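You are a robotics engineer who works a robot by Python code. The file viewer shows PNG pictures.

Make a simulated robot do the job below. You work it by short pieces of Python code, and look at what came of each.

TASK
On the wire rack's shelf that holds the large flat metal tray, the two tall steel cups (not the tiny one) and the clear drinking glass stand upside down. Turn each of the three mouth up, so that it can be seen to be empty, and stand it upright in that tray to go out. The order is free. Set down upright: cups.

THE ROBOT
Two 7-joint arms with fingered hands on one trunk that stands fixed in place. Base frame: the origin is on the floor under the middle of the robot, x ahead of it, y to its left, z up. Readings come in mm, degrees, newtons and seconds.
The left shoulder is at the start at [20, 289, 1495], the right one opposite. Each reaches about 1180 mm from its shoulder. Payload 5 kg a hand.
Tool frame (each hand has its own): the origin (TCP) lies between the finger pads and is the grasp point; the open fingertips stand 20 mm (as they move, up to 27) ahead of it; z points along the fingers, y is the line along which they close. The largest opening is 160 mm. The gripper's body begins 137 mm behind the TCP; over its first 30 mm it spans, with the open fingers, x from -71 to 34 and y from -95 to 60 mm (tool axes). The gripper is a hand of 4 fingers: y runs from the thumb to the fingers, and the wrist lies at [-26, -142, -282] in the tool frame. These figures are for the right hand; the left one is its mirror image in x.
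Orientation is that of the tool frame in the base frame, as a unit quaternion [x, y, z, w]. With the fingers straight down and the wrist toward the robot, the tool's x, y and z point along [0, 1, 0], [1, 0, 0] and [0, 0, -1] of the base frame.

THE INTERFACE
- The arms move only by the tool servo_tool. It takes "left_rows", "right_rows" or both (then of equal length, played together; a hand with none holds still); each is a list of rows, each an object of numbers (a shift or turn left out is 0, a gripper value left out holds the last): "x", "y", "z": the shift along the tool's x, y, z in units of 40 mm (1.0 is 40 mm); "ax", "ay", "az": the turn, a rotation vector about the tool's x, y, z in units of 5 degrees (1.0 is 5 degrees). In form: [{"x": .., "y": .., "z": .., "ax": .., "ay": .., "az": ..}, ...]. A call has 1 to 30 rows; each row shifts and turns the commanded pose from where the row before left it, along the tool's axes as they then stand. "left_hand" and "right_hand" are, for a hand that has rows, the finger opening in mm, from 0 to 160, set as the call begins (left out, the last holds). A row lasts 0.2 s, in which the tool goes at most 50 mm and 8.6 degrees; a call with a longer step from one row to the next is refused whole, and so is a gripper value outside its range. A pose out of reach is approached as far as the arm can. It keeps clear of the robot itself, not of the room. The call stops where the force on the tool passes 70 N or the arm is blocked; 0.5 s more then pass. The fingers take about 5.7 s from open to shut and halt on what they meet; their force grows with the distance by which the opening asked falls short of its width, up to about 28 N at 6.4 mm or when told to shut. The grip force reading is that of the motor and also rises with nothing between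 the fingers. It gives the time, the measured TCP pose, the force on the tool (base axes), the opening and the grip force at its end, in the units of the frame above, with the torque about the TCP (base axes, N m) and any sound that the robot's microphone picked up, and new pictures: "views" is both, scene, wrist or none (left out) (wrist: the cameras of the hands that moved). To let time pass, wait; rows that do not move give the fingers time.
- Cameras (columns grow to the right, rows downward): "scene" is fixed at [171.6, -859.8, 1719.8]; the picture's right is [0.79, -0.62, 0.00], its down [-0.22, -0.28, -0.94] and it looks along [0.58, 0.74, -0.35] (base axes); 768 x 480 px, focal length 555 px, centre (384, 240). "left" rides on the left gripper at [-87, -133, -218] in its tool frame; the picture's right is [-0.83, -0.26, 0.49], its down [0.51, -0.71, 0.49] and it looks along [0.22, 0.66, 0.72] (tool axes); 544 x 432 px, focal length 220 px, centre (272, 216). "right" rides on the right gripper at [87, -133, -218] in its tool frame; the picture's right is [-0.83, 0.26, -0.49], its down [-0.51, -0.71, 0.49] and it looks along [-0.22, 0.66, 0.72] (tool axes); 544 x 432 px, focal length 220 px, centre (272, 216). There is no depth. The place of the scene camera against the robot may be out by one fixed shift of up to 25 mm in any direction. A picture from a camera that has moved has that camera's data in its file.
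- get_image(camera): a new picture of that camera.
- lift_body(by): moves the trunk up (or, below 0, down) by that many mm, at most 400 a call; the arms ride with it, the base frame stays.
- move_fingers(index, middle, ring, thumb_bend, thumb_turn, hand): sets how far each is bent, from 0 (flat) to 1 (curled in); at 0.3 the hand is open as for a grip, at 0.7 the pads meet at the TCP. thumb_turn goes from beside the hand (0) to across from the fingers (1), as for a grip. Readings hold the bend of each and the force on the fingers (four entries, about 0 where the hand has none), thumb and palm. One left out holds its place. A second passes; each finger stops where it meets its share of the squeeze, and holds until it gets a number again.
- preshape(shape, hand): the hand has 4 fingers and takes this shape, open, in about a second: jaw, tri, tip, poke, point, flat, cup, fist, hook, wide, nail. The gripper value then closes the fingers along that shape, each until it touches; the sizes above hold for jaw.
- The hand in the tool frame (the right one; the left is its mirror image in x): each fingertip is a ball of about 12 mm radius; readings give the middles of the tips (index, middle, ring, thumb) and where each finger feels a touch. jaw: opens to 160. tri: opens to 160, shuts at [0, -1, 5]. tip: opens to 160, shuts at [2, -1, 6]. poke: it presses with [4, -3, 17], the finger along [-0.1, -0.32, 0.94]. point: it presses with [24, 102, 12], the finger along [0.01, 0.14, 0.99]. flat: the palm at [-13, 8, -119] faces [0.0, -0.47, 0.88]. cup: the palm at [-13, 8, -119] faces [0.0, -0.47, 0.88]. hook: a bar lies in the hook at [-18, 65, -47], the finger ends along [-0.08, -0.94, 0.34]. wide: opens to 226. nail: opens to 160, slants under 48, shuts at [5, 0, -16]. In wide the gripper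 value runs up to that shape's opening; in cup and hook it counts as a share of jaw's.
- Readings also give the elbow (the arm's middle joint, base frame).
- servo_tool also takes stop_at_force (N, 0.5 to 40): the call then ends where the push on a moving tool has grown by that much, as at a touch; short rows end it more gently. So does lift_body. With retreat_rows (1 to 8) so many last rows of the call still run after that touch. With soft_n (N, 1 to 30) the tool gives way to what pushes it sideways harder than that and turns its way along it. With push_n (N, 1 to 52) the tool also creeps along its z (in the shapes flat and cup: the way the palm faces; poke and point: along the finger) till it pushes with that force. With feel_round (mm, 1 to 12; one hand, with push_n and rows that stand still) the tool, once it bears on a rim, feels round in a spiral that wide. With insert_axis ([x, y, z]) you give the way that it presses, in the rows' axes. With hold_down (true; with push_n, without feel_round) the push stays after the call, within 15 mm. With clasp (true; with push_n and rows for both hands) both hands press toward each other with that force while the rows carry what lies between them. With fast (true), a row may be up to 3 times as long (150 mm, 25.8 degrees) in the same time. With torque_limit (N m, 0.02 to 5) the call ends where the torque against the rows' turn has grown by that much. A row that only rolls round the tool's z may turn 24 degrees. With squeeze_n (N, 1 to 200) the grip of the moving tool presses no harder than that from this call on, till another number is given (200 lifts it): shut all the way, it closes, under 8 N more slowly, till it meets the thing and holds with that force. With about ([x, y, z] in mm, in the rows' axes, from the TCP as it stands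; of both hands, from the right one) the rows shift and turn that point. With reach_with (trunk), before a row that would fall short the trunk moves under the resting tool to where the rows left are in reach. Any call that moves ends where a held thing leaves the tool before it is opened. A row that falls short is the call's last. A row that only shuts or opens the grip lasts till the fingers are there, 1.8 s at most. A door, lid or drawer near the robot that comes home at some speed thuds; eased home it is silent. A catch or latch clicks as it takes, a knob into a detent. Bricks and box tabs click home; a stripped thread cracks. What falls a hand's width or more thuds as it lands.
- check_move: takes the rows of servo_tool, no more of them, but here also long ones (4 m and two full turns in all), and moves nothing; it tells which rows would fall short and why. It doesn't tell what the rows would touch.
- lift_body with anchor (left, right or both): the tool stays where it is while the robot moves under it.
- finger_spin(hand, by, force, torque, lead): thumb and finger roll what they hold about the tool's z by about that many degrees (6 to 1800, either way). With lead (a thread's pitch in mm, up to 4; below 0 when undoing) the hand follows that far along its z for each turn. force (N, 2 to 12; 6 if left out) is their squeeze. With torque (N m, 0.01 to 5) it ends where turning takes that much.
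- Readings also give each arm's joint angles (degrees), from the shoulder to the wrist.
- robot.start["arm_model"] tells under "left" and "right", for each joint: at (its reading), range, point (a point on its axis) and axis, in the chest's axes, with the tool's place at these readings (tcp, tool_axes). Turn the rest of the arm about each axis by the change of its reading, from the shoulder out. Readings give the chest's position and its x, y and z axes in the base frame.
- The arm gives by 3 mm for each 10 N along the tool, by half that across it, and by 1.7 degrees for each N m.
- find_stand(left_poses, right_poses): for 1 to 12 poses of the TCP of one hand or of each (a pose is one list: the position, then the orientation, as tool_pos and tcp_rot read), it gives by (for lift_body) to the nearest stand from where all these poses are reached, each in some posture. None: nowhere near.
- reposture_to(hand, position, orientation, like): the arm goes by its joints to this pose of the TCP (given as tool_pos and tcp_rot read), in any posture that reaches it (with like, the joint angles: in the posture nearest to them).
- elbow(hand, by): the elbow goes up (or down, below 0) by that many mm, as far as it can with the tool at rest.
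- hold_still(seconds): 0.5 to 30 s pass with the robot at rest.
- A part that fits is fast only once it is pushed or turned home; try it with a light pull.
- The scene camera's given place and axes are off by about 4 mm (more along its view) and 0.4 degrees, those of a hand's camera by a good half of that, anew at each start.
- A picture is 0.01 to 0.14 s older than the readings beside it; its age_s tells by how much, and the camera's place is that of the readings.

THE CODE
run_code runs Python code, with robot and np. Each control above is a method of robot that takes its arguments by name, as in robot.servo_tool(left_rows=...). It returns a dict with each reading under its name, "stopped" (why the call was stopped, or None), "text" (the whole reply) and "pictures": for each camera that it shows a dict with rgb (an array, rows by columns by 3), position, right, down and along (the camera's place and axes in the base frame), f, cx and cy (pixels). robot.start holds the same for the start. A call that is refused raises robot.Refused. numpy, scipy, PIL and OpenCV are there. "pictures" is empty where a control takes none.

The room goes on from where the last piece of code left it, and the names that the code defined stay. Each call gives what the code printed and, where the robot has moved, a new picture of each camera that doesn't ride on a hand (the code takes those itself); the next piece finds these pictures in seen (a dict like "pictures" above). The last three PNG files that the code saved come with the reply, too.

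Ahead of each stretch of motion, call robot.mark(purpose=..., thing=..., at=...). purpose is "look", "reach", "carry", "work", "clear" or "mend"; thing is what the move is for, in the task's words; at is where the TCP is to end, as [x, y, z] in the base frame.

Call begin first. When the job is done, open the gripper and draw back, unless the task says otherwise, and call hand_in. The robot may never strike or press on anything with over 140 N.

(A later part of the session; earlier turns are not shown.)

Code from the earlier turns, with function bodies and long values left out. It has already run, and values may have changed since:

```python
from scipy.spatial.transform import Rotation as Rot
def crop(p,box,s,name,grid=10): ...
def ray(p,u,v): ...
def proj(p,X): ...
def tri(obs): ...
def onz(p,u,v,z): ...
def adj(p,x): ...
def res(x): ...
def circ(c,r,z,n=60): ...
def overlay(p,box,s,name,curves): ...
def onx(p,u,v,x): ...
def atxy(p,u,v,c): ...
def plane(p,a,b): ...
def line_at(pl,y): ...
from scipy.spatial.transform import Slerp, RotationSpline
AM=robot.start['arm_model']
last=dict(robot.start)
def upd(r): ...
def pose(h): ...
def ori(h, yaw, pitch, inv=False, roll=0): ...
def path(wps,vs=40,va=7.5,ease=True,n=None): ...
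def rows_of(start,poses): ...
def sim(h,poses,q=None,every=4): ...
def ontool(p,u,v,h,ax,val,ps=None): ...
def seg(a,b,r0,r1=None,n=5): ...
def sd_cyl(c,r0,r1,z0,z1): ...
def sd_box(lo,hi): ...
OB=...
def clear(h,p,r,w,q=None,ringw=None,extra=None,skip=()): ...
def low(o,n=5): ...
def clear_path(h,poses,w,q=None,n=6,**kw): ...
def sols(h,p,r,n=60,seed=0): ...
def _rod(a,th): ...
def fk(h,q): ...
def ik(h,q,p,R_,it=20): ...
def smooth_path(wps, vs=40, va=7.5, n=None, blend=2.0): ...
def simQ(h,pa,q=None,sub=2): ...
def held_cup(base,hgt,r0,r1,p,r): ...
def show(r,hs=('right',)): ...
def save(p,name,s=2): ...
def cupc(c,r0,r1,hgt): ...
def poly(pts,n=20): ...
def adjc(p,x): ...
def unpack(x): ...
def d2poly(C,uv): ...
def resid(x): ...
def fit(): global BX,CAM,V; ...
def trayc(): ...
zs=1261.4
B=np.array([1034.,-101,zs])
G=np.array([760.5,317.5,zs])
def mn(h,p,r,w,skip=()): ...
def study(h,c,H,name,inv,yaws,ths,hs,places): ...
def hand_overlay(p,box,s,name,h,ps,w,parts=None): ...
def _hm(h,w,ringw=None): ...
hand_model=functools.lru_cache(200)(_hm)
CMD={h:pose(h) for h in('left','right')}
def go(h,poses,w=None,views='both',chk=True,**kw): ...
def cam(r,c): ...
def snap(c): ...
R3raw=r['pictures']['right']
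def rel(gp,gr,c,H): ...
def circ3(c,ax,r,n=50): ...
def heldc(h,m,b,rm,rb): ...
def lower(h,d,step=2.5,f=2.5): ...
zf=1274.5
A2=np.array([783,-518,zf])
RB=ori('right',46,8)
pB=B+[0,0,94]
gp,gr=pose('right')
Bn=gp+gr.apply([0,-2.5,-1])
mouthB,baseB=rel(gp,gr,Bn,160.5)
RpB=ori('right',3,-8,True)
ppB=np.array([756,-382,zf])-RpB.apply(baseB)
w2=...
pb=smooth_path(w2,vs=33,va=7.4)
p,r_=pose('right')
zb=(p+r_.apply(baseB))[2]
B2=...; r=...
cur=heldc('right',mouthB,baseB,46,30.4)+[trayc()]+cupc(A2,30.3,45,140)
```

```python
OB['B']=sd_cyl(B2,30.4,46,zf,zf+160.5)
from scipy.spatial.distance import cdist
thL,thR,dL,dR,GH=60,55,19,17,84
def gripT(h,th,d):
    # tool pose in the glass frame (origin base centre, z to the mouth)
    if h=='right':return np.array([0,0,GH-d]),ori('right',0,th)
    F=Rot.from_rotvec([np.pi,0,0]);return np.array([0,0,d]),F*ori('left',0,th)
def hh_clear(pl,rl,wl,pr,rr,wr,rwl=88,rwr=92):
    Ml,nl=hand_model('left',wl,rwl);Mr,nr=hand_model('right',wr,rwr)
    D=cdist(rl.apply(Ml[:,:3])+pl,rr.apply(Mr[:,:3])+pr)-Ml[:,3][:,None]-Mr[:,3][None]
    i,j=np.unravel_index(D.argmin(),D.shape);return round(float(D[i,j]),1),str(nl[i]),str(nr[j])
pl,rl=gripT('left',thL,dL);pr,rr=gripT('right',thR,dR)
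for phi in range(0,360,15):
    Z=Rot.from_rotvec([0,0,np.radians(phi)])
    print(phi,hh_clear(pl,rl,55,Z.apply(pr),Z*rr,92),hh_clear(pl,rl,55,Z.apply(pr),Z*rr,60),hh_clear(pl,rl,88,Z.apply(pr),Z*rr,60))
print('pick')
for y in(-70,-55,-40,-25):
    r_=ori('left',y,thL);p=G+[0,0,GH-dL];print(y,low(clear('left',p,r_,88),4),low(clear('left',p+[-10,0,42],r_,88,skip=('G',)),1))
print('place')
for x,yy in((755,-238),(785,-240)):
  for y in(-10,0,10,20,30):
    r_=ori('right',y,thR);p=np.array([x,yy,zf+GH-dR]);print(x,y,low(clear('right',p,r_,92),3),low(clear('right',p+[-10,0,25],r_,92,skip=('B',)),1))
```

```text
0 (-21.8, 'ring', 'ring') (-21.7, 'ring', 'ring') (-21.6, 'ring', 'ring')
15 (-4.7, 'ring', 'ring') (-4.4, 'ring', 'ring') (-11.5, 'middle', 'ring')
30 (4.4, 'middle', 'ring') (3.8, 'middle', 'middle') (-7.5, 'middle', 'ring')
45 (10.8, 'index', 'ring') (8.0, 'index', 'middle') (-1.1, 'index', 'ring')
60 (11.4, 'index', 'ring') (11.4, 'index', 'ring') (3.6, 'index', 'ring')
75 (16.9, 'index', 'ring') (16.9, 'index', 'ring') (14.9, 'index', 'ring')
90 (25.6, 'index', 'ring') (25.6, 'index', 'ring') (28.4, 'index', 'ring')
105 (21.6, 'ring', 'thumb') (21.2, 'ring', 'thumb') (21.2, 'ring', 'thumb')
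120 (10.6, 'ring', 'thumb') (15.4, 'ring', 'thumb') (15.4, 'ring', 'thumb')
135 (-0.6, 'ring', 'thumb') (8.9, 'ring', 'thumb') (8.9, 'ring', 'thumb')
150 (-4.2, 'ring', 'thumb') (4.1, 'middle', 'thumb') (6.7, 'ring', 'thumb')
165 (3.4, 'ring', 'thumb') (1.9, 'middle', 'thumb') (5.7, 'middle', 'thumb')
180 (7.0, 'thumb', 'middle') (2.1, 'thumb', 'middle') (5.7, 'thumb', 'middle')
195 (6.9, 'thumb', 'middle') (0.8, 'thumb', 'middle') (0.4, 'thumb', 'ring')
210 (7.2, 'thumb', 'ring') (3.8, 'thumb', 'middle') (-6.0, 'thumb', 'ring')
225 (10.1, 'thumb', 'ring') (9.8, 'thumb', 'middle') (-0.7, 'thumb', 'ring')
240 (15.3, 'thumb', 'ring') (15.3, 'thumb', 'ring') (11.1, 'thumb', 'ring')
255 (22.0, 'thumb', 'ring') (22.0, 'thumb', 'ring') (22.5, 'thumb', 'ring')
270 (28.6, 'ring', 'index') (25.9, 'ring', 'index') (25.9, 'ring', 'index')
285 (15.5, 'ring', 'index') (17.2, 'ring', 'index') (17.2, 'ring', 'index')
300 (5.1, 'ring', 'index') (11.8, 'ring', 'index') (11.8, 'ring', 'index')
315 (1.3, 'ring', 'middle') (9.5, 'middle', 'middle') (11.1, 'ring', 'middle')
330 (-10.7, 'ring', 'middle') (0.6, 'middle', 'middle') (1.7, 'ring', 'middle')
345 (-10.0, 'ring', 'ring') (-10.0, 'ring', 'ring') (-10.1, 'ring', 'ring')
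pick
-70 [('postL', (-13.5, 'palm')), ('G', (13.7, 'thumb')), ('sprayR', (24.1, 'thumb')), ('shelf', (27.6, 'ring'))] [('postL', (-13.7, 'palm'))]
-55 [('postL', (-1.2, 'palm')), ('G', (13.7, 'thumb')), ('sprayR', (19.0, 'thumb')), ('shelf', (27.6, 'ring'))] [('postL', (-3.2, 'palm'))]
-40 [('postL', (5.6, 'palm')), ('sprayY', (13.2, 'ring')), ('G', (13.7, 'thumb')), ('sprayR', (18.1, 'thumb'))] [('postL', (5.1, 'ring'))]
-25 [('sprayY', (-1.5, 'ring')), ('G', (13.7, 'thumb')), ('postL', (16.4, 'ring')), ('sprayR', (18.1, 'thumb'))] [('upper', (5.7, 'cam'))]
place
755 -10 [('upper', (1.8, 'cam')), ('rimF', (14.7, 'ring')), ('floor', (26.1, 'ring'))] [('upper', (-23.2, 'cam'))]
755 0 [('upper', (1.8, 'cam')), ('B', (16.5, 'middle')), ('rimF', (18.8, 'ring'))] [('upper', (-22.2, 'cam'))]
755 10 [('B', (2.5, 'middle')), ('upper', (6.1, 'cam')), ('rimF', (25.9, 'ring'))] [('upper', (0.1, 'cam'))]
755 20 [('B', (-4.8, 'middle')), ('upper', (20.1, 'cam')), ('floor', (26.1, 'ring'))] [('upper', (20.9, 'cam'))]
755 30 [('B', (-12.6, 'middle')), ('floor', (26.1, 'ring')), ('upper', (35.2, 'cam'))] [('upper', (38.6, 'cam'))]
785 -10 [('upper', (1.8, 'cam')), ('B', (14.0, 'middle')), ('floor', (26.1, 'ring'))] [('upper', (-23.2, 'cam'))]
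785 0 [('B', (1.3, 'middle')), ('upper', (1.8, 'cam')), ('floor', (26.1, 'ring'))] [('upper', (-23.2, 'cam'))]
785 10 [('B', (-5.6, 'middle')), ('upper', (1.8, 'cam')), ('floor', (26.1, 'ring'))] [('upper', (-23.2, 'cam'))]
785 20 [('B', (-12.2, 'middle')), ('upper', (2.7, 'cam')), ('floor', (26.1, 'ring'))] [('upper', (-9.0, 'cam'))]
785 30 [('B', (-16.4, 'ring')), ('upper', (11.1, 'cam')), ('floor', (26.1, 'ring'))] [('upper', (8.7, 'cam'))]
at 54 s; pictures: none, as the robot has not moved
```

```python
print('post check',tri([(CAM['S'],220,87.5),(CAM['L'],141,300)]),tri([(CAM['S'],220,87.5),(adjc(R3raw,BX[12:18]),444,114)]))
print('yellow',tri([(CAM['S'],240.5,249.5),(adjc(R3raw,BX[12:18]),340,1)]),onx(CAM['S'],258,221,734),onx(CAM['S'],284.5,237,734))
print('red cap',tri([(CAM['S'],284.5,237),(CAM['L'],289,281.5),(adjc(R3raw,BX[12:18]),323.5,75)]))
print('pick')
for th in(50,60,70,80):
  for y in(-100,-85,-70,-55,-40,-30,-20):
    r_=ori('left',y,th);p=G+[0,0,GH-dL];print(th,y,low(clear('left',p,r_,82,skip=('G',)),3),low(clear('left',p+[-15,0,42],r_,60,ringw=82,skip=('G',)),1))
print('place')
for th in(35,40,45,50):
  for x,yy in((750,-232),):
    for y in(-10,0,10):
      r_=ori('right',y,th);p=np.array([x,yy,zf+GH-dR]);print(th,x,y,low(clear('right',p,r_,88),3),low(clear('right',p+[-15,0,24],r_,66,ringw=88),1))
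```

```text
post check (array([ 695. ,  465.7, 1601.6]), [array([-1.1,  0.3]), array([ 0.2, -1.4])]) (array([ 698. ,  466.2, 1602.2]), [array([ 0. , -0.1]), array([0., 0.])])
yellow (array([ 666.3,  358.8, 1230.2]), [array([ 1.7, -1. ]), array([ 1.1, -3.6])]) [ 734.   401.6 1275.4] [ 734.   263.9 1272. ]
red cap (array([ 730.6,  254. , 1277.7]), [array([ 0.6, -0.9]), array([ 0.2, -0.1]), array([ 0.1, -1.5])])
pick
50 -100 [('postL', (-43.6, 'wrist')), ('shelf', (20.9, 'ring')), ('sprayY', (23.3, 'thumb'))] [('postL', (-43.0, 'wrist'))]
50 -85 [('postL', (-38.4, 'palm')), ('shelf', (20.9, 'ring')), ('sprayY', (32.8, 'thumb'))] [('postL', (-34.4, 'palm'))]
50 -70 [('postL', (-31.6, 'palm')), ('shelf', (20.9, 'ring')), ('sprayR', (24.8, 'thumb'))] [('postL', (-29.4, 'palm'))]
50 -55 [('postL', (-16.5, 'palm')), ('sprayR', (19.8, 'thumb')), ('shelf', (20.9, 'ring'))] [('postL', (-18.6, 'palm'))]
50 -40 [('postL', (-3.2, 'ring')), ('sprayY', (12.6, 'ring')), ('sprayR', (18.6, 'thumb'))] [('postL', (-1.8, 'ring'))]
50 -30 [('sprayY', (1.4, 'ring')), ('postL', (9.4, 'ring')), ('sprayR', (18.6, 'thumb'))] [('postL', (8.0, 'ring'))]
50 -20 [('sprayY', (-8.4, 'ring')), ('postL', (16.6, 'ring')), ('sprayR', (18.7, 'thumb'))] [('postL', (15.3, 'ring'))]
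60 -100 [('postL', (-66.2, 'wrist')), ('upper', (20.2, 'wrist')), ('sprayY', (22.4, 'thumb'))] [('postL', (-55.6, 'wrist'))]
60 -85 [('postL', (-35.7, 'palm')), ('shelf', (27.6, 'ring')), ('sprayY', (31.9, 'thumb'))] [('postL', (-31.7, 'palm'))]
60 -70 [('postL', (-13.5, 'palm')), ('sprayR', (24.7, 'thumb')), ('shelf', (27.6, 'ring'))] [('postL', (-13.3, 'palm'))]
60 -55 [('postL', (-1.2, 'palm')), ('sprayR', (19.4, 'thumb')), ('shelf', (27.6, 'ring'))] [('postL', (-4.6, 'palm'))]
60 -40 [('postL', (5.6, 'palm')), ('sprayY', (11.2, 'ring')), ('sprayR', (18.1, 'thumb'))] [('postL', (4.8, 'ring'))]
60 -30 [('sprayY', (1.3, 'ring')), ('postL', (14.9, 'ring')), ('sprayR', (18.1, 'thumb'))] [('postL', (11.2, 'ring'))]
60 -20 [('sprayY', (-3.0, 'ring')), ('upper', (14.4, 'cam')), ('sprayR', (18.2, 'thumb'))] [('upper', (0.7, 'cam'))]
70 -100 [('postL', (-40.1, 'wrist')), ('upper', (-4.0, 'wrist')), ('sprayY', (21.7, 'thumb'))] [('postL', (-31.4, 'wrist'))]
70 -85 [('postL', (-8.1, 'palm')), ('upper', (20.6, 'wrist')), ('sprayY', (31.1, 'thumb'))] [('postL', (-5.5, 'palm'))]
70 -70 [('postL', (9.8, 'palm')), ('sprayR', (24.8, 'thumb')), ('shelf', (35.1, 'ring'))] [('postL', (8.5, 'palm'))]
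70 -55 [('postL', (18.1, 'palm')), ('sprayR', (19.3, 'thumb')), ('upper', (27.6, 'cam'))] [('postL', (13.1, 'palm'))]
70 -40 [('upper', (12.5, 'cam')), ('sprayY', (13.1, 'ring')), ('sprayR', (17.7, 'thumb'))] [('upper', (3.6, 'cam'))]
70 -30 [('sprayY', (5.9, 'ring')), ('upper', (9.6, 'cam')), ('sprayR', (17.7, 'thumb'))] [('upper', (-16.8, 'cam'))]
70 -20 [('sprayY', (4.5, 'ring')), ('upper', (9.6, 'cam')), ('sprayR', (17.7, 'thumb'))] [('upper', (-32.4, 'cam'))]
80 -100 [('upper', (-7.7, 'wrist')), ('postL', (-5.1, 'wrist')), ('sprayY', (21.1, 'thumb'))] [('upper', (-18.8, 'wrist'))]
80 -85 [('upper', (8.7, 'wrist')), ('postL', (22.4, 'wrist')), ('sprayY', (30.3, 'thumb'))] [('upper', (-4.5, 'wrist'))]
80 -70 [('upper', (18.2, 'wrist')), ('sprayR', (25.1, 'thumb')), ('postL', (37.4, 'palm'))] [('upper', (2.9, 'palm'))]
80 -55 [('upper', (16.9, 'cam')), ('sprayR', (19.3, 'thumb')), ('sprayY', (31.2, 'ring'))] [('upper', (2.1, 'palm'))]
80 -40 [('upper', (12.4, 'wrist')), ('sprayR', (17.5, 'thumb')), ('sprayY', (18.2, 'ring'))] [('upper', (-28.0, 'cam'))]
80 -30 [('upper', (3.2, 'wrist')), ('sprayY', (13.2, 'ring')), ('sprayR', (17.5, 'thumb'))] [('upper', (-28.0, 'cam'))]
80 -20 [('upper', (-9.4, 'wrist')), ('sprayY', (12.6, 'ring')), ('sprayR', (17.5, 'thumb'))] [('upper', (-28.0, 'cam'))]
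place
35 750 -10 [('rimF', (7.8, 'ring')), ('floor', (14.6, 'ring')), ('shelf', (27.7, 'ring'))] [('rimF', (26.1, 'ring'))]
35 750 0 [('rimF', (11.6, 'ring')), ('floor', (14.6, 'ring')), ('shelf', (27.7, 'ring'))] [('rimF', (27.2, 'ring'))]
35 750 10 [('floor', (14.6, 'ring')), ('rimF', (17.8, 'ring')), ('B', (17.8, 'middle'))] [('B', (28.3, 'middle'))]
40 750 -10 [('rimF', (8.1, 'ring')), ('floor', (17.1, 'ring')), ('shelf', (30.2, 'ring'))] [('upper', (27.2, 'cam'))]
40 750 0 [('rimF', (14.0, 'ring')), ('floor', (17.1, 'ring')), ('shelf', (30.2, 'ring'))] [('rimF', (29.0, 'ring'))]
40 750 10 [('B', (16.1, 'middle')), ('floor', (17.1, 'ring')), ('rimF', (19.4, 'ring'))] [('B', (26.7, 'middle'))]
45 750 -10 [('rimF', (9.0, 'ring')), ('upper', (17.4, 'cam')), ('floor', (19.9, 'ring'))] [('upper', (6.2, 'cam'))]
45 750 0 [('rimF', (14.1, 'ring')), ('floor', (19.9, 'ring')), ('B', (29.5, 'middle'))] [('upper', (29.6, 'cam'))]
45 750 10 [('B', (14.3, 'middle')), ('floor', (19.9, 'ring')), ('rimF', (21.6, 'ring'))] [('B', (24.7, 'middle'))]
50 750 -10 [('upper', (7.9, 'cam')), ('rimF', (11.0, 'ring')), ('floor', (22.9, 'ring'))] [('upper', (-13.6, 'cam'))]
50 750 0 [('upper', (12.4, 'cam')), ('rimF', (14.8, 'ring')), ('floor', (22.9, 'ring'))] [('upper', (8.4, 'cam'))]
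50 750 10 [('B', (12.5, 'middle')), ('rimF', (21.6, 'ring')), ('floor', (22.9, 'ring'))] [('B', (22.7, 'middle'))]
at 54 s; pictures: none, as the robot has not moved
```

```python
OB['postL']=sd_cyl((697,465),14,14,0,2200);OB['sprayY']=sd_box((640,358,1230),(742,415,1292));OB['sprayR']=sd_box((640,240,1230),(742,275,1290))
thL,thR=70,44
pl,rl=gripT('left',thL,dL);pr,rr=gripT('right',thR,dR)
for phi in (60,75,90,105,120,240,255,270,285,300):
    Z=Rot.from_rotvec([0,0,np.radians(phi)])
    print(phi,hh_clear(pl,rl,55,Z.apply(pr),Z*rr,92,84),hh_clear(pl,rl,55,Z.apply(pr),Z*rr,60,84),hh_clear(pl,rl,84,Z.apply(pr),Z*rr,60,84))
RG=ori('left',-58,thL);pG=G+[0,0,GH-dL];preG=pG+[-55,0,62]
p0,r0=CMD['left']
wL=[(p0,r0),(np.array([585,215,1520.]),Slerp([0,1],Rot.concatenate([r0,RG]))(.5)),(np.array([630,300,1415.]),RG),(preG,RG)]
paL=smooth_path(wL);print(len(paL),clear_path('left',paL,140));qL=sim('left',paL+[(pG,RG)])
RP=ori('right',3,thR);pP=np.array([752,-236,zf+GH-dR])
pR0,rR0=CMD['right'];pR1=pR0+[-105,-5,8]
qR,_=ik('right',last['right_joint angles'],pR1,rR0)
ang=lambda a,b:np.degrees((a.inv()*b).magnitude())
RS=Rot.random(40000,random_state=1);C=[]
for phi in(80,95,255,270):
    Z=Rot.from_rotvec([0,0,np.radians(phi)])
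    Rl=RS*rl;Rr=RS*Z*rr
    a1=ang(Rl,RG);a2=ang(Rr,rR0);a3=ang(Rr,RP)
    wl=Rl.apply([26,-142,-282]);wr=Rr.apply([-26,-142,-282])
    ok=(wl[:,0]<-40)&(wr[:,0]<-40)&(wl[:,1]>80)&(wr[:,1]<-80)
    cost=np.where(ok,a1+a2+a3,1e4)
    for i in np.argsort(cost)[:12]:C.append((cost[i],phi,RS[i],a1[i],a2[i],a3[i]))
C.sort(key=lambda c:c[0])
def marg(h,Q):rg=np.array(AM[h]['range']);return np.minimum(Q-rg[:,0],rg[:,1]-Q).min()
for cst,phi,Rg,a1,a2,a3 in C:
    Z=Rot.from_rotvec([0,0,np.radians(phi)]);c=np.array([560,20,1400.])-Rg.apply([0,0,42])
    PL=(c+Rg.apply(pl),Rg*rl);PR=(c+(Rg*Z).apply(pr),Rg*Z*rr)
    QL,EL=simQ('left',smooth_path([(pG,RG),(pG+[-150,-20,60],RG),PL]),qL)
    QR,ER=simQ('right',smooth_path([(pR1,rR0),PR]),qR);QR2,ER2=simQ('right',smooth_path([PR,(pP,RP)]),QR[-1])
    print(round(cst),phi,'e',Rg.apply([0,0,1]).round(2).tolist(),round(a1),round(a2),round(a3),'L',QL[-1].round(0),round(EL,2),'R',QR[-1].round(0),round(ER,2),round(ER2,2))
```

```text
(5.9, 'index', 'ring') (0.2, 'index', 'ring')
75 (13.5, 'index', 'ring') (13.5, 'index', 'ring') (13.4, 'index', 'ring')
90 (23.4, 'index', 'ring') (23.4, 'index', 'ring') (27.4, 'index', 'ring')
105 (22.0, 'ring', 'thumb') (22.6, 'ring', 'thumb') (22.6, 'ring', 'thumb')
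120 (13.7, 'ring', 'thumb') (18.1, 'middle', 'thumb') (18.6, 'ring', 'thumb')
240 (13.4, 'thumb', 'ring') (13.4, 'thumb', 'ring') (10.5, 'thumb', 'ring')
255 (21.6, 'thumb', 'ring') (21.6, 'thumb', 'ring') (23.0, 'thumb', 'ring')
270 (31.6, 'thumb', 'ring') (29.4, 'middle', 'index') (30.2, 'ring', 'index')
285 (20.4, 'ring', 'index') (22.7, 'middle', 'index') (22.9, 'ring', 'index')
300 (11.5, 'ring', 'middle') (14.3, 'middle', 'middle') (18.0, 'ring', 'middle')
12 [('upper', (-5.8, 'middle', 0)), ('postL', (14.7, 'palm', 11)), ('G', (29.5, 'middle', 11)), ('sprayY', (67.2, 'ring', 11)), ('sprayR', (79.8, 'thumb', 11)), ('bowls', (96.2, 'index', 6))]
0 [ 154.   34.   67.   99.  111.   80. -119.] el [ 213.  509. 1835.] wr [ 440.  176. 1934.] 
4 [154.  46.  58. 118.  98.  72. -96.] el [ 193.  586. 1783.] wr [ 426.  243. 1802.] 
8 [149.  56.  48. 125.  81.  67. -77.] el [ 190.  643. 1712.] wr [ 450.  322. 1679.] 
12 [133.  49.  45. 109.  72.  54. -76.] el [ 273.  608. 1687.] wr [ 575.  345. 1582.] 
221 270 e [-0.25, -0.37, -0.9] 31 29 161 L [136.  43.  61. 123.  98.  46. -70.] 0.0 R [ 111.   38.   38.  140.  -62.   59. -156.] 0.0 0.0
221 270 e [-0.13, -0.34, -0.93] 24 35 162 L [139.  41.  61. 128.  87.  50. -55.] 0.0 R [ 107.   40.   38.  134.  -78.   56. -147.] 0.0 0.18
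221 270 e [-0.31, -0.34, -0.89] 29 28 165 L [137.  39.  62. 119. 105.  53. -67.] 0.0 R [ 112.   41.   37.  138.  -70.   53. -140.] 0.0 0.2
221 270 e [-0.26, -0.15, -0.95] 22 25 174 L [139.  33.  63. 117. 103.  59. -71.] 0.0 R [ 100.   37.   41.  135.  -73.   67. -146.] 0.0 0.18
221 270 e [-0.1, -0.35, -0.93] 24 36 161 L [139.  41.  61. 130.  84.  50. -51.] 0.0 R [ 107.   41.   38.  133.  -80.   55. -147.] 0.0 0.17
221 270 e [-0.34, -0.32, -0.89] 36 22 163 L [133.  43.  63. 117. 109.  48. -86.] 0.0 R [ 110.   33.   40.  143.  -49.   68. -162.] 0.0 0.0
222 270 e [-0.27, -0.23, -0.93] 22 29 171 L [139.  34.  63. 118. 104.  59. -64.] 0.0 R [ 106.   40.   39.  134.  -79.   59. -136.] 0.0 0.19
222 270 e [-0.12, -0.31, -0.94] 25 33 163 L [139.  42.  61. 128.  86.  48. -59.] 0.0 R [ 104.   38.   39.  134.  -74.   61. -155.] 0.0 0.18
222 270 e [-0.38, -0.36, -0.85] 38 23 161 L [132.  44.  63. 116. 112.  48. -87.] 0.0 R [ 114.   35.   40.  144.  -46.   62. -159.] 0.01 0.01
222 270 e [-0.11, -0.26, -0.96] 24 32 166 L [140.  40.  61. 127.  87.  50. -62.] 0.0 R [ 101.   37.   41.  133.  -74.   66. -157.] 0.0 0.0
223 270 e [-0.23, -0.16, -0.96] 26 24 172 L [138.  37.  63. 120. 101.  53. -77.] 0.0 R [  98.   33.   43.  136.  -66.   73. -159.] 0.0 0.0
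223 270 e [-0.12, -0.31, -0.95] 19 38 165 L [141.  36.  62. 127.  90.  57. -46.] 0.0 R [ 107.   41.   38.  128.  -93.   56. -129.] 0.0 0.18
229 255 e [-0.12, -0.31, -0.94] 25 39 164 L [139.  42.  61. 128.  86.  48. -59.] 0.0 R [ 108.   42.   37.  128.  -95.   55. -126.] 0.0 0.18
229 255 e [-0.25, -0.37, -0.9] 31 35 163 L [136.  43.  61. 123.  98.  46. -70.] 0.0 R [ 113.   43.   36.  133.  -86.   49. -125.] 0.0 0.2
229 255 e [-0.34, -0.32, -0.89] 36 27 166 L [133.  43.  63. 117. 109.  48. -86.] 0.0 R [ 113.   41.   37.  138.  -71.   53. -137.] 0.0 0.2
229 255 e [-0.23, -0.39, -0.89] 38 31 160 L [134.  48.  61. 123.  99.  39. -84.] 0.0 R [ 112.   40.   37.  138.  -68.   54. -148.] 0.0 0.19
229 255 e [-0.28, -0.28, -0.92] 37 26 167 L [133.  44.  63. 119. 106.  45. -91.] 0.0 R [ 107.   38.   39.  138.  -66.   60. -149.] 0.0 0.19
229 255 e [-0.15, -0.27, -0.95] 29 34 167 L [138.  42.  61. 125.  91.  46. -71.] 0.0 R [ 105.   40.   39.  131.  -84.   58. -138.] 0.0 0.18
229 255 e [-0.14, -0.44, -0.89] 33 39 157 L [136.  47.  60. 130.  83.  41. -60.] 0.0 R [ 115.   43.   36.  132.  -89.   46. -129.] 0.0 0.19
230 255 e [-0.11, -0.26, -0.96] 24 38 167 L [140.  40.  61. 127.  87.  50. -62.] 0.0 R [ 105.   40.   38.  127.  -93.   59. -130.] 0.0 0.18
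230 255 e [-0.1, -0.35, -0.93] 30 38 161 L [138.  45.  60. 130.  82.  43. -61.] 0.0 R [ 108.   42.   37.  130.  -88.   53. -136.] 0.0 0.18
230 255 e [-0.13, -0.34, -0.93] 24 42 164 L [139.  41.  61. 128.  87.  50. -55.] 0.0 R [ 111.   42.   36.  126. -100.   53. -117.] 0.0 0.19
230 255 e [-0.17, -0.47, -0.87] 35 39 156 L [135.  49.  59. 128.  87.  39. -63.] 0.0 R [ 117.   44.   35.  134.  -85.   43. -130.] 0.0 0.19
230 255 e [-0.1, -0.35, -0.93] 24 43 162 L [139.  41.  61. 130.  84.  50. -51.] 0.0 R [ 111.   42.   36.  125. -102.   53. -116.] 0.0 0.19
323 80 e [-0.04, -0.86, -0.51] 93 103 127 L [138.  36.  60. 114. 132.  61.  -3.] 0.0 R [ 128.  -23.   12.  133.    4.  115. -172.] 0.4 0.45
325 80 e [0.03, -0.84, -0.54] 97 98 130 L [139.  34.  60. 114. 132.  62.   5.] 0.0 R [ 127.  -23.   11.  131.   -1.  115. -172.] 0.35 0.39
326 80 e [0.07, -0.79, -0.61] 95 96 136 L [140.  31.  61. 114. 129.  64.   9.] 0.0 R [ 126.  -23.   13.  128.    1.  115. -172.] 0.36 0.39
327 80 e [-0.07, -0.92, -0.37] 96 110 120 L [135.  42.  59. 117. 133.  54.  -9.] 0.0 R [ 129.  -23.    5.  134.   -1.  115. -172.] 0.48 0.52
327 80 e [-0.04, -0.94, -0.33] 102 107 117 L [135.  42.  59. 115. 138.  55.  -8.] 0.0 R [ 129.  -23.    3.  137.   -7.  115. -172.] 0.42 0.45
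327 80 e [0.04, -0.86, -0.52] 96 101 130 L [139.  36.  60. 117. 129.  59.   5.] 0.0 R [ 127.  -23.    9.  130.   -2.  115. -172.] 0.39 0.43
327 80 e [0.03, -0.87, -0.49] 96 103 129 L [139.  37.  60. 117. 129.  58.   3.] 0.0 R [ 127.  -23.    8.  130.   -2.  115. -172.] 0.41 0.45
329 80 e [0.13, -0.77, -0.62] 99 93 137 L [141.  30.  61. 114. 129.  65.  16.] 0.0 R [ 125.  -23.   12.  127.   -5.  115. -172.] 0.33 0.35
330 80 e [0.13, -0.82, -0.56] 99 97 134 L [140.  33.  61. 117. 127.  61.  15.] 0.0 R [ 125.  -23.    9.  127.   -6.  115. -172.] 0.36 0.38
331 80 e [0.13, -0.8, -0.58] 96 98 137 L [141.  33.  61. 118. 124.  61.  15.] 0.0 R [ 125.  -23.   10.  125.   -3.  115. -172.] 0.39 0.41
331 80 e [0.08, -0.91, -0.41] 103 104 124 L [138.  40.  59. 119. 130.  54.   6.] 0.0 R [ 127.  -23.    3.  131.  -11.  115. -172.] 0.39 0.42
332 80 e [0.06, -0.97, -0.25] 113 106 113 L [135.  45.  58. 117. 140.  51.  -1.] 0.0 R [ 128.  -23.   -5.  136.  -21.  115. -172.] 0.38 0.39
342 95 e [-0.04, -0.94, -0.33] 102 118 122 L [135.  42.  59. 115. 138.  55.  -8.] 0.0 R [ 127.  -23.    1.  129.   -2.  115. -172.] 0.58 0.61
343 95 e [-0.07, -0.92, -0.37] 96 122 125 L [135.  42.  59. 117. 133.  54.  -9.] 0.0 R [ 170.  147.  -13.  139. -164.   -3. -172.] 0.7 0.97
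346 95 e [0.08, -0.91, -0.41] 103 114 129 L [138.  40.  59. 119. 130.  54.   6.] 0.0 R [ 125.  -23.    1.  123.   -4.  115. -172.] 0.55 0.56
347 95 e [0.17, -0.9, -0.4] 118 103 126 L [138.  38.  58. 114. 141.  56.  14.] 0.0 R [ 126.  -23.   -0.  128.  -17.  115. -172.] 0.37 0.39
347 95 e [0.06, -0.97, -0.25] 113 116 118 L [135.  45.  58. 117. 140.  51.  -1.] 0.0 R [ 127.  -23.   -6.  128.  -15.  115. -172.] 0.52 0.53
348 95 e [-0.05, -0.98, -0.17] 106 127 116 L [131.  49.  58. 119. 138.  47. -15.] 0.0 R [ 125.  -23.   -9.  126.  -10.  115. -172.] 0.67 0.83
349 95 e [0.2, -0.9, -0.38] 122 102 125 L [138.  39.  58. 115. 142.  55.  15.] 0.0 R [ 126.  -23.   -2.  128.  -21.  115. -172.] 0.35 0.36
349 95 e [0.2, -0.91, -0.36] 120 104 124 L [138.  40.  58. 116. 141.  54.  14.] 0.0 R [ 126.  -23.   -3.  128.  -21.  115. -172.] 0.37 0.39
349 95 e [0.2, -0.86, -0.47] 112 105 133 L [140.  36.  59. 117. 132.  56.  19.] 0.0 R [ 124.  -23.    2.  122.  -12.  115. -172.] 0.43 0.44
350 95 e [0.14, -0.86, -0.49] 97 115 137 L [140.  38.  60. 122. 121.  54.  14.] 0.0 R [ 170.  147.  -18.  132. -164.   14. -172.] 0.63 0.86
350 95 e [-0.07, -0.98, -0.19] 102 130 118 L [132.  50.  58. 120. 134.  45. -17.] 0.0 R [ 170.  147.  -11.  144. -164.  -11. -172.] 0.77 0.98
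350 95 e [-0.03, -0.98, -0.21] 103 127 119 L [133.  49.  58. 121. 133.  45. -11.] 0.0 R [ 124.  -23.   -9.  123.   -8.  115. -172.] 0.68 0.76
at 54 s; pictures: none, as the robot has not moved
```

```python
o=sols('right',pP,RP,80)
for e,q in o[::3]:
    if q[5]>0:print(e.round(0),q.round(0))
phi=270;Z=Rot.from_rotvec([0,0,np.radians(phi)])
def handover(pr_w,Rr_w):
    Rg=Rr_w*rr.inv()*Z.inv();c=pr_w-(Rg*Z).apply(pr);return (c+Rg.apply(pl),Rg*rl),Rg
out=[]
for pos in([575,-130,1380],[575,-200,1380]):
 for yaw in(10,30,50):
  for pit in(-30,-15,0):
   for roll in(-170,-145,-120):
    PR=(np.array(pos,float),ori('right',yaw,pit,roll=roll));PL,Rg=handover(*PR)
    a1,a2,a3=ang(PL[1],RG),ang(PR[1],rR0),ang(PR[1],RP)
    if a1+a2+a3>255:continue
    QL,EL=simQ('left',smooth_path([(pG,RG),(pG+[-150,-20,60],RG),PL]),qL)
    pre=(PR[0]-PR[1].apply([0,0,70]),PR[1])
    QR,ER=simQ('right',smooth_path([(pR1,rR0),pre,PR]),qR)
    QR2,ER2=simQ('right',smooth_path([PR,(np.array([640,-200,1385.]),ori('right',20,20,roll=roll/2)),(pP+[-30,0,25],RP),(pP,RP)]),QR[-1])
    print(pos[1],yaw,pit,roll,'e',Rg.apply([0,0,1]).round(2).tolist(),round(a1),round(a2),round(a3),'L',QL[-1,3:].round(0),'m',marg('left',QL).round(),'R',QR[-1,3:].round(0),'m',marg('right',QR).round(),marg('right',QR2).round(),round(ER2,2),'wrR',fk('right',QR[-1])[2][5].round(),'wrL',fk('left',QL[-1])[2][5].round(),mn('left',*PL,84,('G',))[:2])
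```

```text
[ 420. -505. 1545.] [ 99.  33.  84. 114.  46. 115.  -6.]
[ 418. -503. 1566.] [102.  32.  80. 114.  49. 112.  -4.]
[ 417. -503. 1569.] [103.  32.  79. 114.  49. 112.  -4.]
[ 416. -500. 1580.] [104.  32.  77. 114.  51. 111.  -3.]
[ 414. -498. 1592.] [106.  32.  75. 114.  52. 109.  -1.]
[ 413. -496. 1602.] [108.  31.  73. 114.  53. 108.  -0.]
[ 396. -464. 1683.] [120.  26.  58. 114.  62.  97.   7.]
[ 363. -389. 1774.] [134.  16.  41. 114.  73.  81.  13.]
[ 321. -284. 1832.] [144.   1.  27. 114.  82.  63.  18.]
[ 256. -112. 1834.] [152. -23.   9. 114.  98.  35.  18.]
[ 256. -112. 1834.] [152. -23.   9. 114.  98.  35.  18.]
[ 316. -272. 1836.] [145.  -1.  25. 114.  83.  61.  18.]
[ 301. -233. 1843.] [147.  -6.  21. 114.  86.  54.  19.]
-130 10 -30 -170 e [-0.27, 0.08, -0.96] 23 26 173 L [ 95. 108.  70. -76.] m 16.0 R [ 132.  -90.   76. -131.] m 9.0 0.0 0.0 wrR [ 359. -315. 1240.] wrL [ 492.  -79. 1723.] (44.2, 'upper')
-130 10 -30 -145 e [-0.37, 0.35, -0.86] 31 43 153 L [ 70. 115.  95. -80.] m 10.0 R [ 123.  -98.   91. -109.] m 9.0 0.0 0.16 wrR [ 387. -297. 1187.] wrL [ 520. -224. 1720.] (37.1, 'upper')
-130 10 -30 -120 e [-0.52, 0.54, -0.66] 51 66 134 L [ 55. 109. 115. -80.] m 0.0 R [ 116. -100.  105.  -90.] m 8.0 0.0 0.16 wrR [ 405. -256. 1144.] wrL [ 548. -288. 1670.] (31.5, 'upper')
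code10:25: RuntimeWarning: divide by zero encountered in scalar divide
  dq*=min(1,20/np.abs(dq).max())
-130 10 -15 -170 e [-0.5, 0.04, -0.86] 35 15 173 L [ 82. 121.  75. -89.] m 17.0 R [ 142.  -95.  -16. -136.] m 0.0 0.0 0.83 wrR [ 311. -331. 1293.] wrL [ 582.  -63. 1731.] (11.0, 'upper')
-130 10 -15 -145 e [-0.58, 0.32, -0.75] 42 37 151 L [ 54. 122. 101. -94.] m 8.0 R [ 134.  -86.   81. -106.] m 5.0 0.0 0.16 wrR [ 345. -304. 1249.] wrL [ 609. -208. 1727.] (-0.8, 'upper')
-130 10 -15 -120 e [-0.68, 0.51, -0.53] 59 62 130 L [ 48. 117. 115. -93.] m 0.0 R [129. -88.  98. -90.] m 9.0 0.0 0.16 wrR [ 351. -265. 1201.] wrL [ 604. -261. 1670.] (-16.9, 'upper')
-130 10 0 -170 e [-0.71, 0.0, -0.71] 48 15 173 L [  67.  132.   84. -100.] m 18.0 R [ 144.  -58.   40. -128.] m 0.0 0.0 0.16 wrR [ 339. -328. 1373.] wrL [ 671.  -48. 1714.] (-39.3, 'upper')
-130 10 0 -145 e [-0.76, 0.29, -0.59] 54 37 150 L [  29.  127.  113. -110.] m 1.0 R [ 144.  -29.    3. -172.] m 0.0 0.0 0.75 wrR [ 296. -327. 1291.] wrL [ 696. -193. 1710.] (-64.9, 'upper')
-130 30 -30 -170 e [-0.28, -0.02, -0.96] 17 38 175 L [ 93. 111.  77. -57.] m 16.0 R [ 121. -111.   74. -100.] m 9.0 0.0 0.0 wrR [ 435. -378. 1240.] wrL [ 480. -111. 1723.] (55.9, 'upper')
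-130 30 -30 -145 e [-0.47, 0.2, -0.86] 37 55 156 L [ 61. 120. 103. -67.] m 6.0 R [ 114. -111.   91.  -83.] m 9.0 0.0 0.0 wrR [ 456. -351. 1187.] wrL [ 555. -237. 1720.] (28.8, 'upper')
-130 30 -15 -170 e [-0.48, -0.14, -0.86] 30 31 178 L [ 85. 121.  77. -67.] m 17.0 R [ 129. -107.   57.  -90.] m 9.0 0.0 0.0 wrR [ 411. -392. 1308.] wrL [ 559.  -65. 1731.] (27.6, 'upper')
-130 30 -15 -145 e [-0.66, 0.1, -0.75] 44 48 157 L [ 51. 127. 106. -77.] m 8.0 R [ 124. -105.   76.  -76.] m 9.0 0.0 0.0 wrR [ 419. -373. 1249.] wrL [ 633. -192. 1727.] (-32.2, 'upper')
-130 30 0 -170 e [-0.66, -0.24, -0.71] 45 30 179 L [ 77. 131.  79. -77.] m 17.0 R [ 134. -102.   43.  -77.] m 5.0 0.0 0.0 wrR [ 403. -396. 1381.] wrL [ 637.  -20. 1714.] (-30.0, 'upper')
-200 10 -30 -170 e [-0.27, 0.08, -0.96] 23 26 173 L [ 86. 109.  72. -76.] m 15.0 R [ 132. -164.   23.  -68.] m 0.0 0.0 0.75 wrR [ 344. -390. 1240.] wrL [ 492. -149. 1723.] (44.2, 'upper')
-200 10 -30 -145 e [-0.37, 0.35, -0.86] 31 43 153 L [ 56. 114.  99. -83.] m 0.0 R [ 122. -103.   92. -101.] m 9.0 0.0 0.0 wrR [ 387. -367. 1187.] wrL [ 520. -294. 1720.] (37.1, 'upper')
-200 10 -30 -120 e [-0.52, 0.54, -0.66] 51 66 134 L [ 55. 104. 115. -77.] m 0.0 R [ 116. -103.  108.  -84.] m 5.0 0.0 0.0 wrR [ 405. -326. 1144.] wrL [ 529. -302. 1676.] (31.5, 'upper')
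-200 10 -15 -170 e [-0.5, 0.04, -0.86] 35 15 173 L [ 73. 121.  77. -89.] m 16.0 R [ 139. -164.    6.  -53.] m 0.0 0.0 0.83 wrR [ 327. -393. 1307.] wrL [ 582. -133. 1731.] (11.0, 'upper')
-200 10 -15 -145 e [-0.58, 0.32, -0.75] 42 37 151 L [ 39.  94. 115. -93.] m 0.0 R [ 133. -164.   19.  -41.] m 0.0 0.0 0.75 wrR [ 344. -375. 1249.] wrL [ 604. -270. 1726.] (-0.8, 'upper')
-200 10 -15 -120 e [-0.68, 0.51, -0.53] 59 62 130 L [ 48. 113. 115. -88.] m 0.0 R [ 129. -156.   29.  -35.] m 0.0 0.0 0.75 wrR [ 350. -335. 1201.] wrL [ 582. -280. 1674.] (-16.9, 'upper')
-200 10 0 -170 e [-0.71, 0.0, -0.71] 48 15 173 L [ 57. 131.  87. -99.] m 17.0 R [ 144.  -72.   35. -113.] m 0.0 0.0 0.0 wrR [ 326. -394. 1380.] wrL [ 671. -118. 1714.] (-39.3, 'upper')
-200 10 0 -145 e [-0.76, 0.29, -0.59] 54 37 150 L [  30.  110.  115. -102.] m 0.0 R [ 142.  -62.    1. -128.] m 0.0 0.0 0.75 wrR [ 319. -381. 1318.] wrL [ 668. -228. 1707.] (-64.9, 'upper')
-200 30 -30 -170 e [-0.28, -0.02, -0.96] 17 38 175 L [ 83. 112.  79. -57.] m 15.0 R [ 118. -118.   76.  -92.] m 9.0 0.0 0.0 wrR [ 435. -448. 1240.] wrL [ 480. -181. 1723.] (55.9, 'upper')
-200 30 -30 -145 e [-0.47, 0.2, -0.86] 37 55 156 L [ 48. 101. 115. -66.] m 0.0 R [ 112. -115.   94.  -76.] m 9.0 0.0 0.0 wrR [ 455. -421. 1187.] wrL [ 550. -296. 1719.] (28.8, 'upper')
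-200 30 -15 -170 e [-0.48, -0.14, -0.86] 30 31 178 L [ 77. 121.  79. -67.] m 16.0 R [ 125. -119.   57.  -78.] m 9.0 0.0 0.0 wrR [ 411. -462. 1308.] wrL [ 559. -135. 1731.] (27.6, 'upper')
-200 30 -15 -145 e [-0.66, 0.1, -0.75] 44 48 157 L [ 36. 110. 115. -77.] m 0.0 R [ 121. -112.   77.  -67.] m 9.0 0.0 0.0 wrR [ 419. -443. 1249.] wrL [ 627. -253. 1726.] (-32.2, 'upper')
-200 30 0 -170 e [-0.66, -0.24, -0.71] 45 30 179 L [ 69. 131.  81. -75.] m 17.0 R [ 130. -114.   49.  -65.] m 6.0 0.0 0.0 wrR [ 403. -466. 1381.] wrL [ 637.  -90. 1714.] (-30.0, 'upper')
at 54 s; pictures: none, as the robot has not moved
```

```python
PR=(np.array([570,-130,1380.]),ori('right',30,-30,roll=-168));PL,Rg=handover(*PR);eH=Rg.apply([0,0,1]);print(PL[0],eH.round(2).tolist())
preR=(PR[0]-PR[1].apply([0,0,45])+eH*25,PR[1])
p0,r0=CMD['left'];sl=Slerp([0,1],Rot.concatenate([r0,RG]))
preG=pG+[-50,-8,55]
wL=[(p0,r0),(np.array([545,165,1640.]),sl(.12)),(np.array([565,240,1480.]),sl(.7)),(np.array([630,290,1405.]),RG),(preG,RG)]
paL=smooth_path(wL,vs=32);print(len(paL),clear_path('left',paL,150,n=3),clear_path('left',paL[-5:]+smooth_path([(preG,RG),(pG+[-10,0,28],RG),(pG,RG)],vs=10),84))
wL2=[(pG,RG),(pG+[-4,0,45],RG),(pG+[-150,-35,70],RG),(np.array([570,100,1425.]),Slerp([0,1],Rot.concatenate([RG,PL[1]]))(.5)),PL]
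wR1=[(pR1,rR0),(np.array([545,-290,1340.]),Slerp([0,1],Rot.concatenate([rR0,PR[1]]))(.75)),preR,PR]
for via2 in[(np.array([620,-200,1385.]),ori('right',25,15,roll=-85)),(np.array([620,-220,1385.]),ori('right',35,30,roll=-80))]:
    wR2=[via2,(pP+[-75,10,35],ori('right',8,43,roll=-8)),(pP+[-10,0,24],RP),(pP,RP)]
    Q,E=simQ('right',smooth_path([CMD['right']]+wR1));print('R handover',Q[-1].round(),marg('right',Q),E,Q[:,5].min())
    sim('right',smooth_path([PR]+wR2),Q[-1])
    Ls=wL[1:]+wL2;Lback=(PL[0]-eH*50+[-30,0,0],PL[1]);Lfar=(np.array([520,200,1520.]),PL[1])
    Lall=[CMD['left']]+Ls+[PL]*3+[Lback,Lfar]+[Lfar]*4
    Rall=[wR1[0]]*(1+len(Ls))+wR1[1:]+[PR]*2+wR2
    print(robot.check_move(left_rows=rows_of(CMD['left'],Lall),right_rows=rows_of(CMD['right'],Rall))['text'])
```

```text
[ 584.  -130.2 1425.9] [-0.29, 0.0, -0.96]
15 [('upper', (3.0, 'middle', 0)), ('G', (21.4, 'middle', 13)), ('postL', (21.8, 'palm', 14))] [('G', (1.9, 'middle', 8)), ('postL', (19.1, 'palm', 7)), ('sprayR', (19.9, 'thumb', 14)), ('upper', (28.0, 'cam', 11)), ('sprayY', (32.3, 'ring', 14)), ('shelf', (35.1, 'ring', 14))]
R handover [ 170.  119.  -17.  133. -164.   36.  -56.] 0.0 0.22802293470468218 34.88739873324635
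0 [ 170.  121.  -16.  132. -164.   35.  -53.] el [  20. -670. 1252.] wr [ 338. -406. 1244.] ERR
1 [ 170.  124.  -16.  132. -164.   34.  -48.] el [  16. -656. 1231.] wr [ 339. -398. 1237.] ERR
2 [ 170.  128.  -16.  132. -164.   32.  -43.] el [  11. -637. 1206.] wr [ 341. -387. 1231.] ERR
3 [ 170.  132.  -15.  131. -164.   30.  -37.] el [   8. -618. 1184.] wr [ 342. -378. 1228.] ERR
4 [ 170.  136.  -14.  132. -164.   27.  -31.] el [   4. -598. 1165.] wr [ 343. -369. 1228.] ERR
5 [ 170.  139.  -12.  132. -164.   24.  -25.] el [   1. -579. 1148.] wr [ 344. -361. 1230.] ERR
6 [ 170.  142.  -11.  133. -164.   20.  -20.] el [  -1. -559. 1133.] wr [ 344. -354. 1235.] ERR
7 [ 170.  145.  -10.  134. -164.   15.  -14.] el [  -3. -541. 1120.] wr [ 343. -349. 1243.] ERR
8 [ 170.  147.   -8.  135. -164.   11.   -7.] el [  -5. -531. 1113.] wr [ 341. -351. 1253.] ERR
9 [ 170.  147.   -7.  136. -142.    6.  -23.] el [  -4. -531. 1114.] wr [ 336. -350. 1264.] ERR
10 [170. 147.  -6. 138. -86.   4. -72.] el [  -4. -532. 1114.] wr [ 331. -350. 1275.] ERR
11 [ 170.  147.   -6.  139.  -40.    8. -111.] el [  -4. -532. 1114.] wr [ 326. -350. 1286.] ERR
12 [ 170.  147.   -6.  141.  -30.   14. -114.] el [  -4. -532. 1114.] wr [ 318. -345. 1295.] ERR
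13 [ 170.  147.   -7.  143.  -31.   20. -110.] el [  -4. -531. 1114.] wr [ 309. -335. 1300.] ERR
14 [ 170.  147.   -9.  144.  -34.   28. -104.] el [  -5. -530. 1113.] wr [ 301. -323. 1301.] ERR
15 [170. 147. -11. 144. -40.  33. -96.] el [  -5. -529. 1112.] wr [ 298. -313. 1295.] ERR
16 [170. 147. -13. 144. -43.  38. -90.] el [  -5. -528. 1112.] wr [ 295. -305. 1290.] ERR
17 [170. 147. -15. 144. -44.  43. -86.] el [  -6. -527. 1111.] wr [ 292. -299. 1286.] ERR
18 [170. 147. -16. 144. -44.  48. -82.] el [  -6. -527. 1111.] wr [ 290. -295. 1284.] ERR
19 [170. 147. -16. 144. -44.  52. -78.] el [  -6. -527. 1111.] wr [ 289. -292. 1283.] ERR
20 [170. 147. -16. 144. -42.  56. -75.] el [  -6. -527. 1111.] wr [ 289. -292. 1282.] ERR
21 [170. 147. -16. 144. -39.  60. -72.] el [  -6. -527. 1111.] wr [ 290. -293. 1283.] ERR
22 [170. 147. -15. 144. -36.  63. -69.] el [  -6. -527. 1111.] wr [ 291. -297. 1285.] ERR
23 [170. 147. -14. 144. -32.  66. -67.] el [  -6. -528. 1112.] wr [ 293. -302. 1288.] ERR
24 [170. 147. -12. 144. -27.  69. -64.] el [  -5. -528. 1112.] wr [ 296. -309. 1292.] ERR
25 [170. 147. -11. 144. -24.  72. -60.] el [  -5. -529. 1113.] wr [ 299. -317. 1297.] ERR
26 [170. 147. -10. 144. -22.  74. -58.] el [  -5. -530. 1113.] wr [ 300. -320. 1299.] ERR
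27 [170. 147. -10. 144. -22.  75. -57.] el [  -5. -529. 1113.] wr [ 299. -318. 1298.] ERR
every row is in reach
left fingertips at the last pose, as now bent (base frame): [[594.0, 245.0, 1497.0], [575.0, 268.0, 1491.0], [558.0, 292.0, 1492.0], [447.0, 142.0, 1539.0]]
right fingertips at the last pose, as now bent (base frame): [[766.0, -297.0, 1344.0], [745.0, -298.0, 1323.0], [720.0, -300.0, 1305.0], [752.0, -171.0, 1337.0]]
R handover [ 170.  119.  -17.  133. -164.   36.  -56.] 0.0 0.22802293470468218 34.88739873324635
0 [ 170.  120.  -16.  132. -164.   35.  -53.] el [  20. -672. 1254.] wr [ 338. -407. 1246.] ERR
1 [ 170.  123.  -16.  132. -164.   33.  -48.] el [  17. -661. 1237.] wr [ 339. -401. 1243.] ERR
2 [ 170.  126.  -15.  132. -164.   30.  -42.] el [  14. -647. 1218.] wr [ 340. -393. 1243.] ERR
3 [ 170.  129.  -14.  133. -164.   27.  -36.] el [  11. -633. 1202.] wr [ 341. -387. 1245.] ERR
4 [ 170.  132.  -12.  133. -164.   23.  -29.] el [   9. -621. 1188.] wr [ 342. -383. 1250.] ERR
5 [ 170.  134.  -11.  134. -164.   19.  -23.] el [   7. -610. 1176.] wr [ 341. -380. 1257.] ERR
6 [ 170.  136.   -9.  135. -164.   15.  -16.] el [   5. -601. 1167.] wr [ 340. -378. 1267.] ERR
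7 [ 170.  137.   -7.  137. -164.   10.   -9.] el [   4. -594. 1161.] wr [ 338. -378. 1279.] ERR
8 [ 170.  138.   -5.  138. -164.    5.   -2.] el [   4. -591. 1158.] wr [ 335. -380. 1292.] ERR
9 [ 170.  138.   -3.  139. -145.   -1.  -13.] el [   4. -590. 1157.] wr [ 331. -384. 1306.] ERR
10 [ 170.  140.   -0.  140. -137.   -7.  -14.] el [   2. -580. 1149.] wr [ 329. -390. 1318.] ERR
11 [ 170.  134.    1.  141. -164.   -9.   24.] el [   7. -611. 1177.] wr [ 327. -399. 1334.] ERR
12 [ 170.  131.    2.  142. -164.  -13.   34.] el [  11. -630. 1197.] wr [ 327. -410. 1350.] ERR
13 [ 170.  128.    4.  142. -164.  -17.   43.] el [  14. -643. 1213.] wr [ 326. -417. 1364.] ERR
14 [ 170.  129.    5.  143. -164.  -22.   49.] el [  13. -641. 1210.] wr [ 322. -415. 1371.] ERR
15 [ 170.  134.    5.  144. -164.  -26.   51.] el [   8. -617. 1183.] wr [ 316. -408. 1366.] ERR
16 [ 170.  144.    5.  144. -164.  -30.   46.] el [  -1. -557. 1131.] wr [ 312. -392. 1346.] ERR
17 [ 170.  147.    6.  144. -164.  -33.   48.] el [  -4. -538. 1118.] wr [ 311. -392. 1345.] ERR
18 [ 170.  147.    8.  144. -164.  -36.   53.] el [  -4. -539. 1118.] wr [ 311. -399. 1349.] ERR
19 [ 170.  147.    9.  144. -164.  -40.   58.] el [  -4. -539. 1119.] wr [ 311. -405. 1353.] ERR
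20 [ 170.  147.   10.  144. -164.  -43.   63.] el [  -4. -540. 1119.] wr [ 310. -410. 1356.] ERR
21 [ 170.  147.   11.  144. -164.  -47.   68.] el [  -4. -540. 1120.] wr [ 310. -414. 1359.] ERR
22 [ 170.  147.   12.  144. -164.  -51.   74.] el [  -4. -541. 1120.] wr [ 309. -418. 1362.] ERR
23 [ 170.  147.   13.  144. -164.  -55.   79.] el [  -4. -541. 1120.] wr [ 309. -420. 1363.] ERR
24 [ 170.  147.   13.  144. -164.  -59.   85.] el [  -4. -541. 1120.] wr [ 309. -422. 1365.] ERR
25 [ 170.  147.   13.  144. -164.  -63.   90.] el [  -4. -541. 1120.] wr [ 309. -422. 1365.] ERR
26 [ 170.  147.   13.  144. -164.  -67.   96.] el [  -4. -541. 1120.] wr [ 309. -422. 1365.] ERR
27 [ 170.  147.   13.  144. -164.  -70.  102.] el [  -4. -541. 1120.] wr [ 308. -423. 1365.] ERR
28 [ 170.  147.   13.  144. -164.  -73.  106.] el [  -4. -541. 1120.] wr [ 309. -423. 1365.] ERR
29 [ 170.  147.   13.  144. -164.  -73.  107.] el [  -4. -541. 1120.] wr [ 309. -421. 1364.] ERR
right hand would fall short: row 17 (row 17: joint 4 at its end (1 is at the shoulder); short by 45.0 mm and 73.0 degrees; another posture of the arm reaches the last pose; with reach_with the robot looks for a place from which the rows are in reach)
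left fingertips at the last pose, as now bent (base frame): [[594.0, 245.0, 1497.0], [575.0, 268.0, 1491.0], [558.0, 292.0, 1492.0], [447.0, 142.0, 1539.0]]
right fingertips at the last pose, as now bent (base frame): [[766.0, -297.0, 1344.0], [745.0, -298.0, 1323.0], [720.0, -300.0, 1305.0], [752.0, -171.0, 1337.0]]
at 54 s; pictures: scene
```

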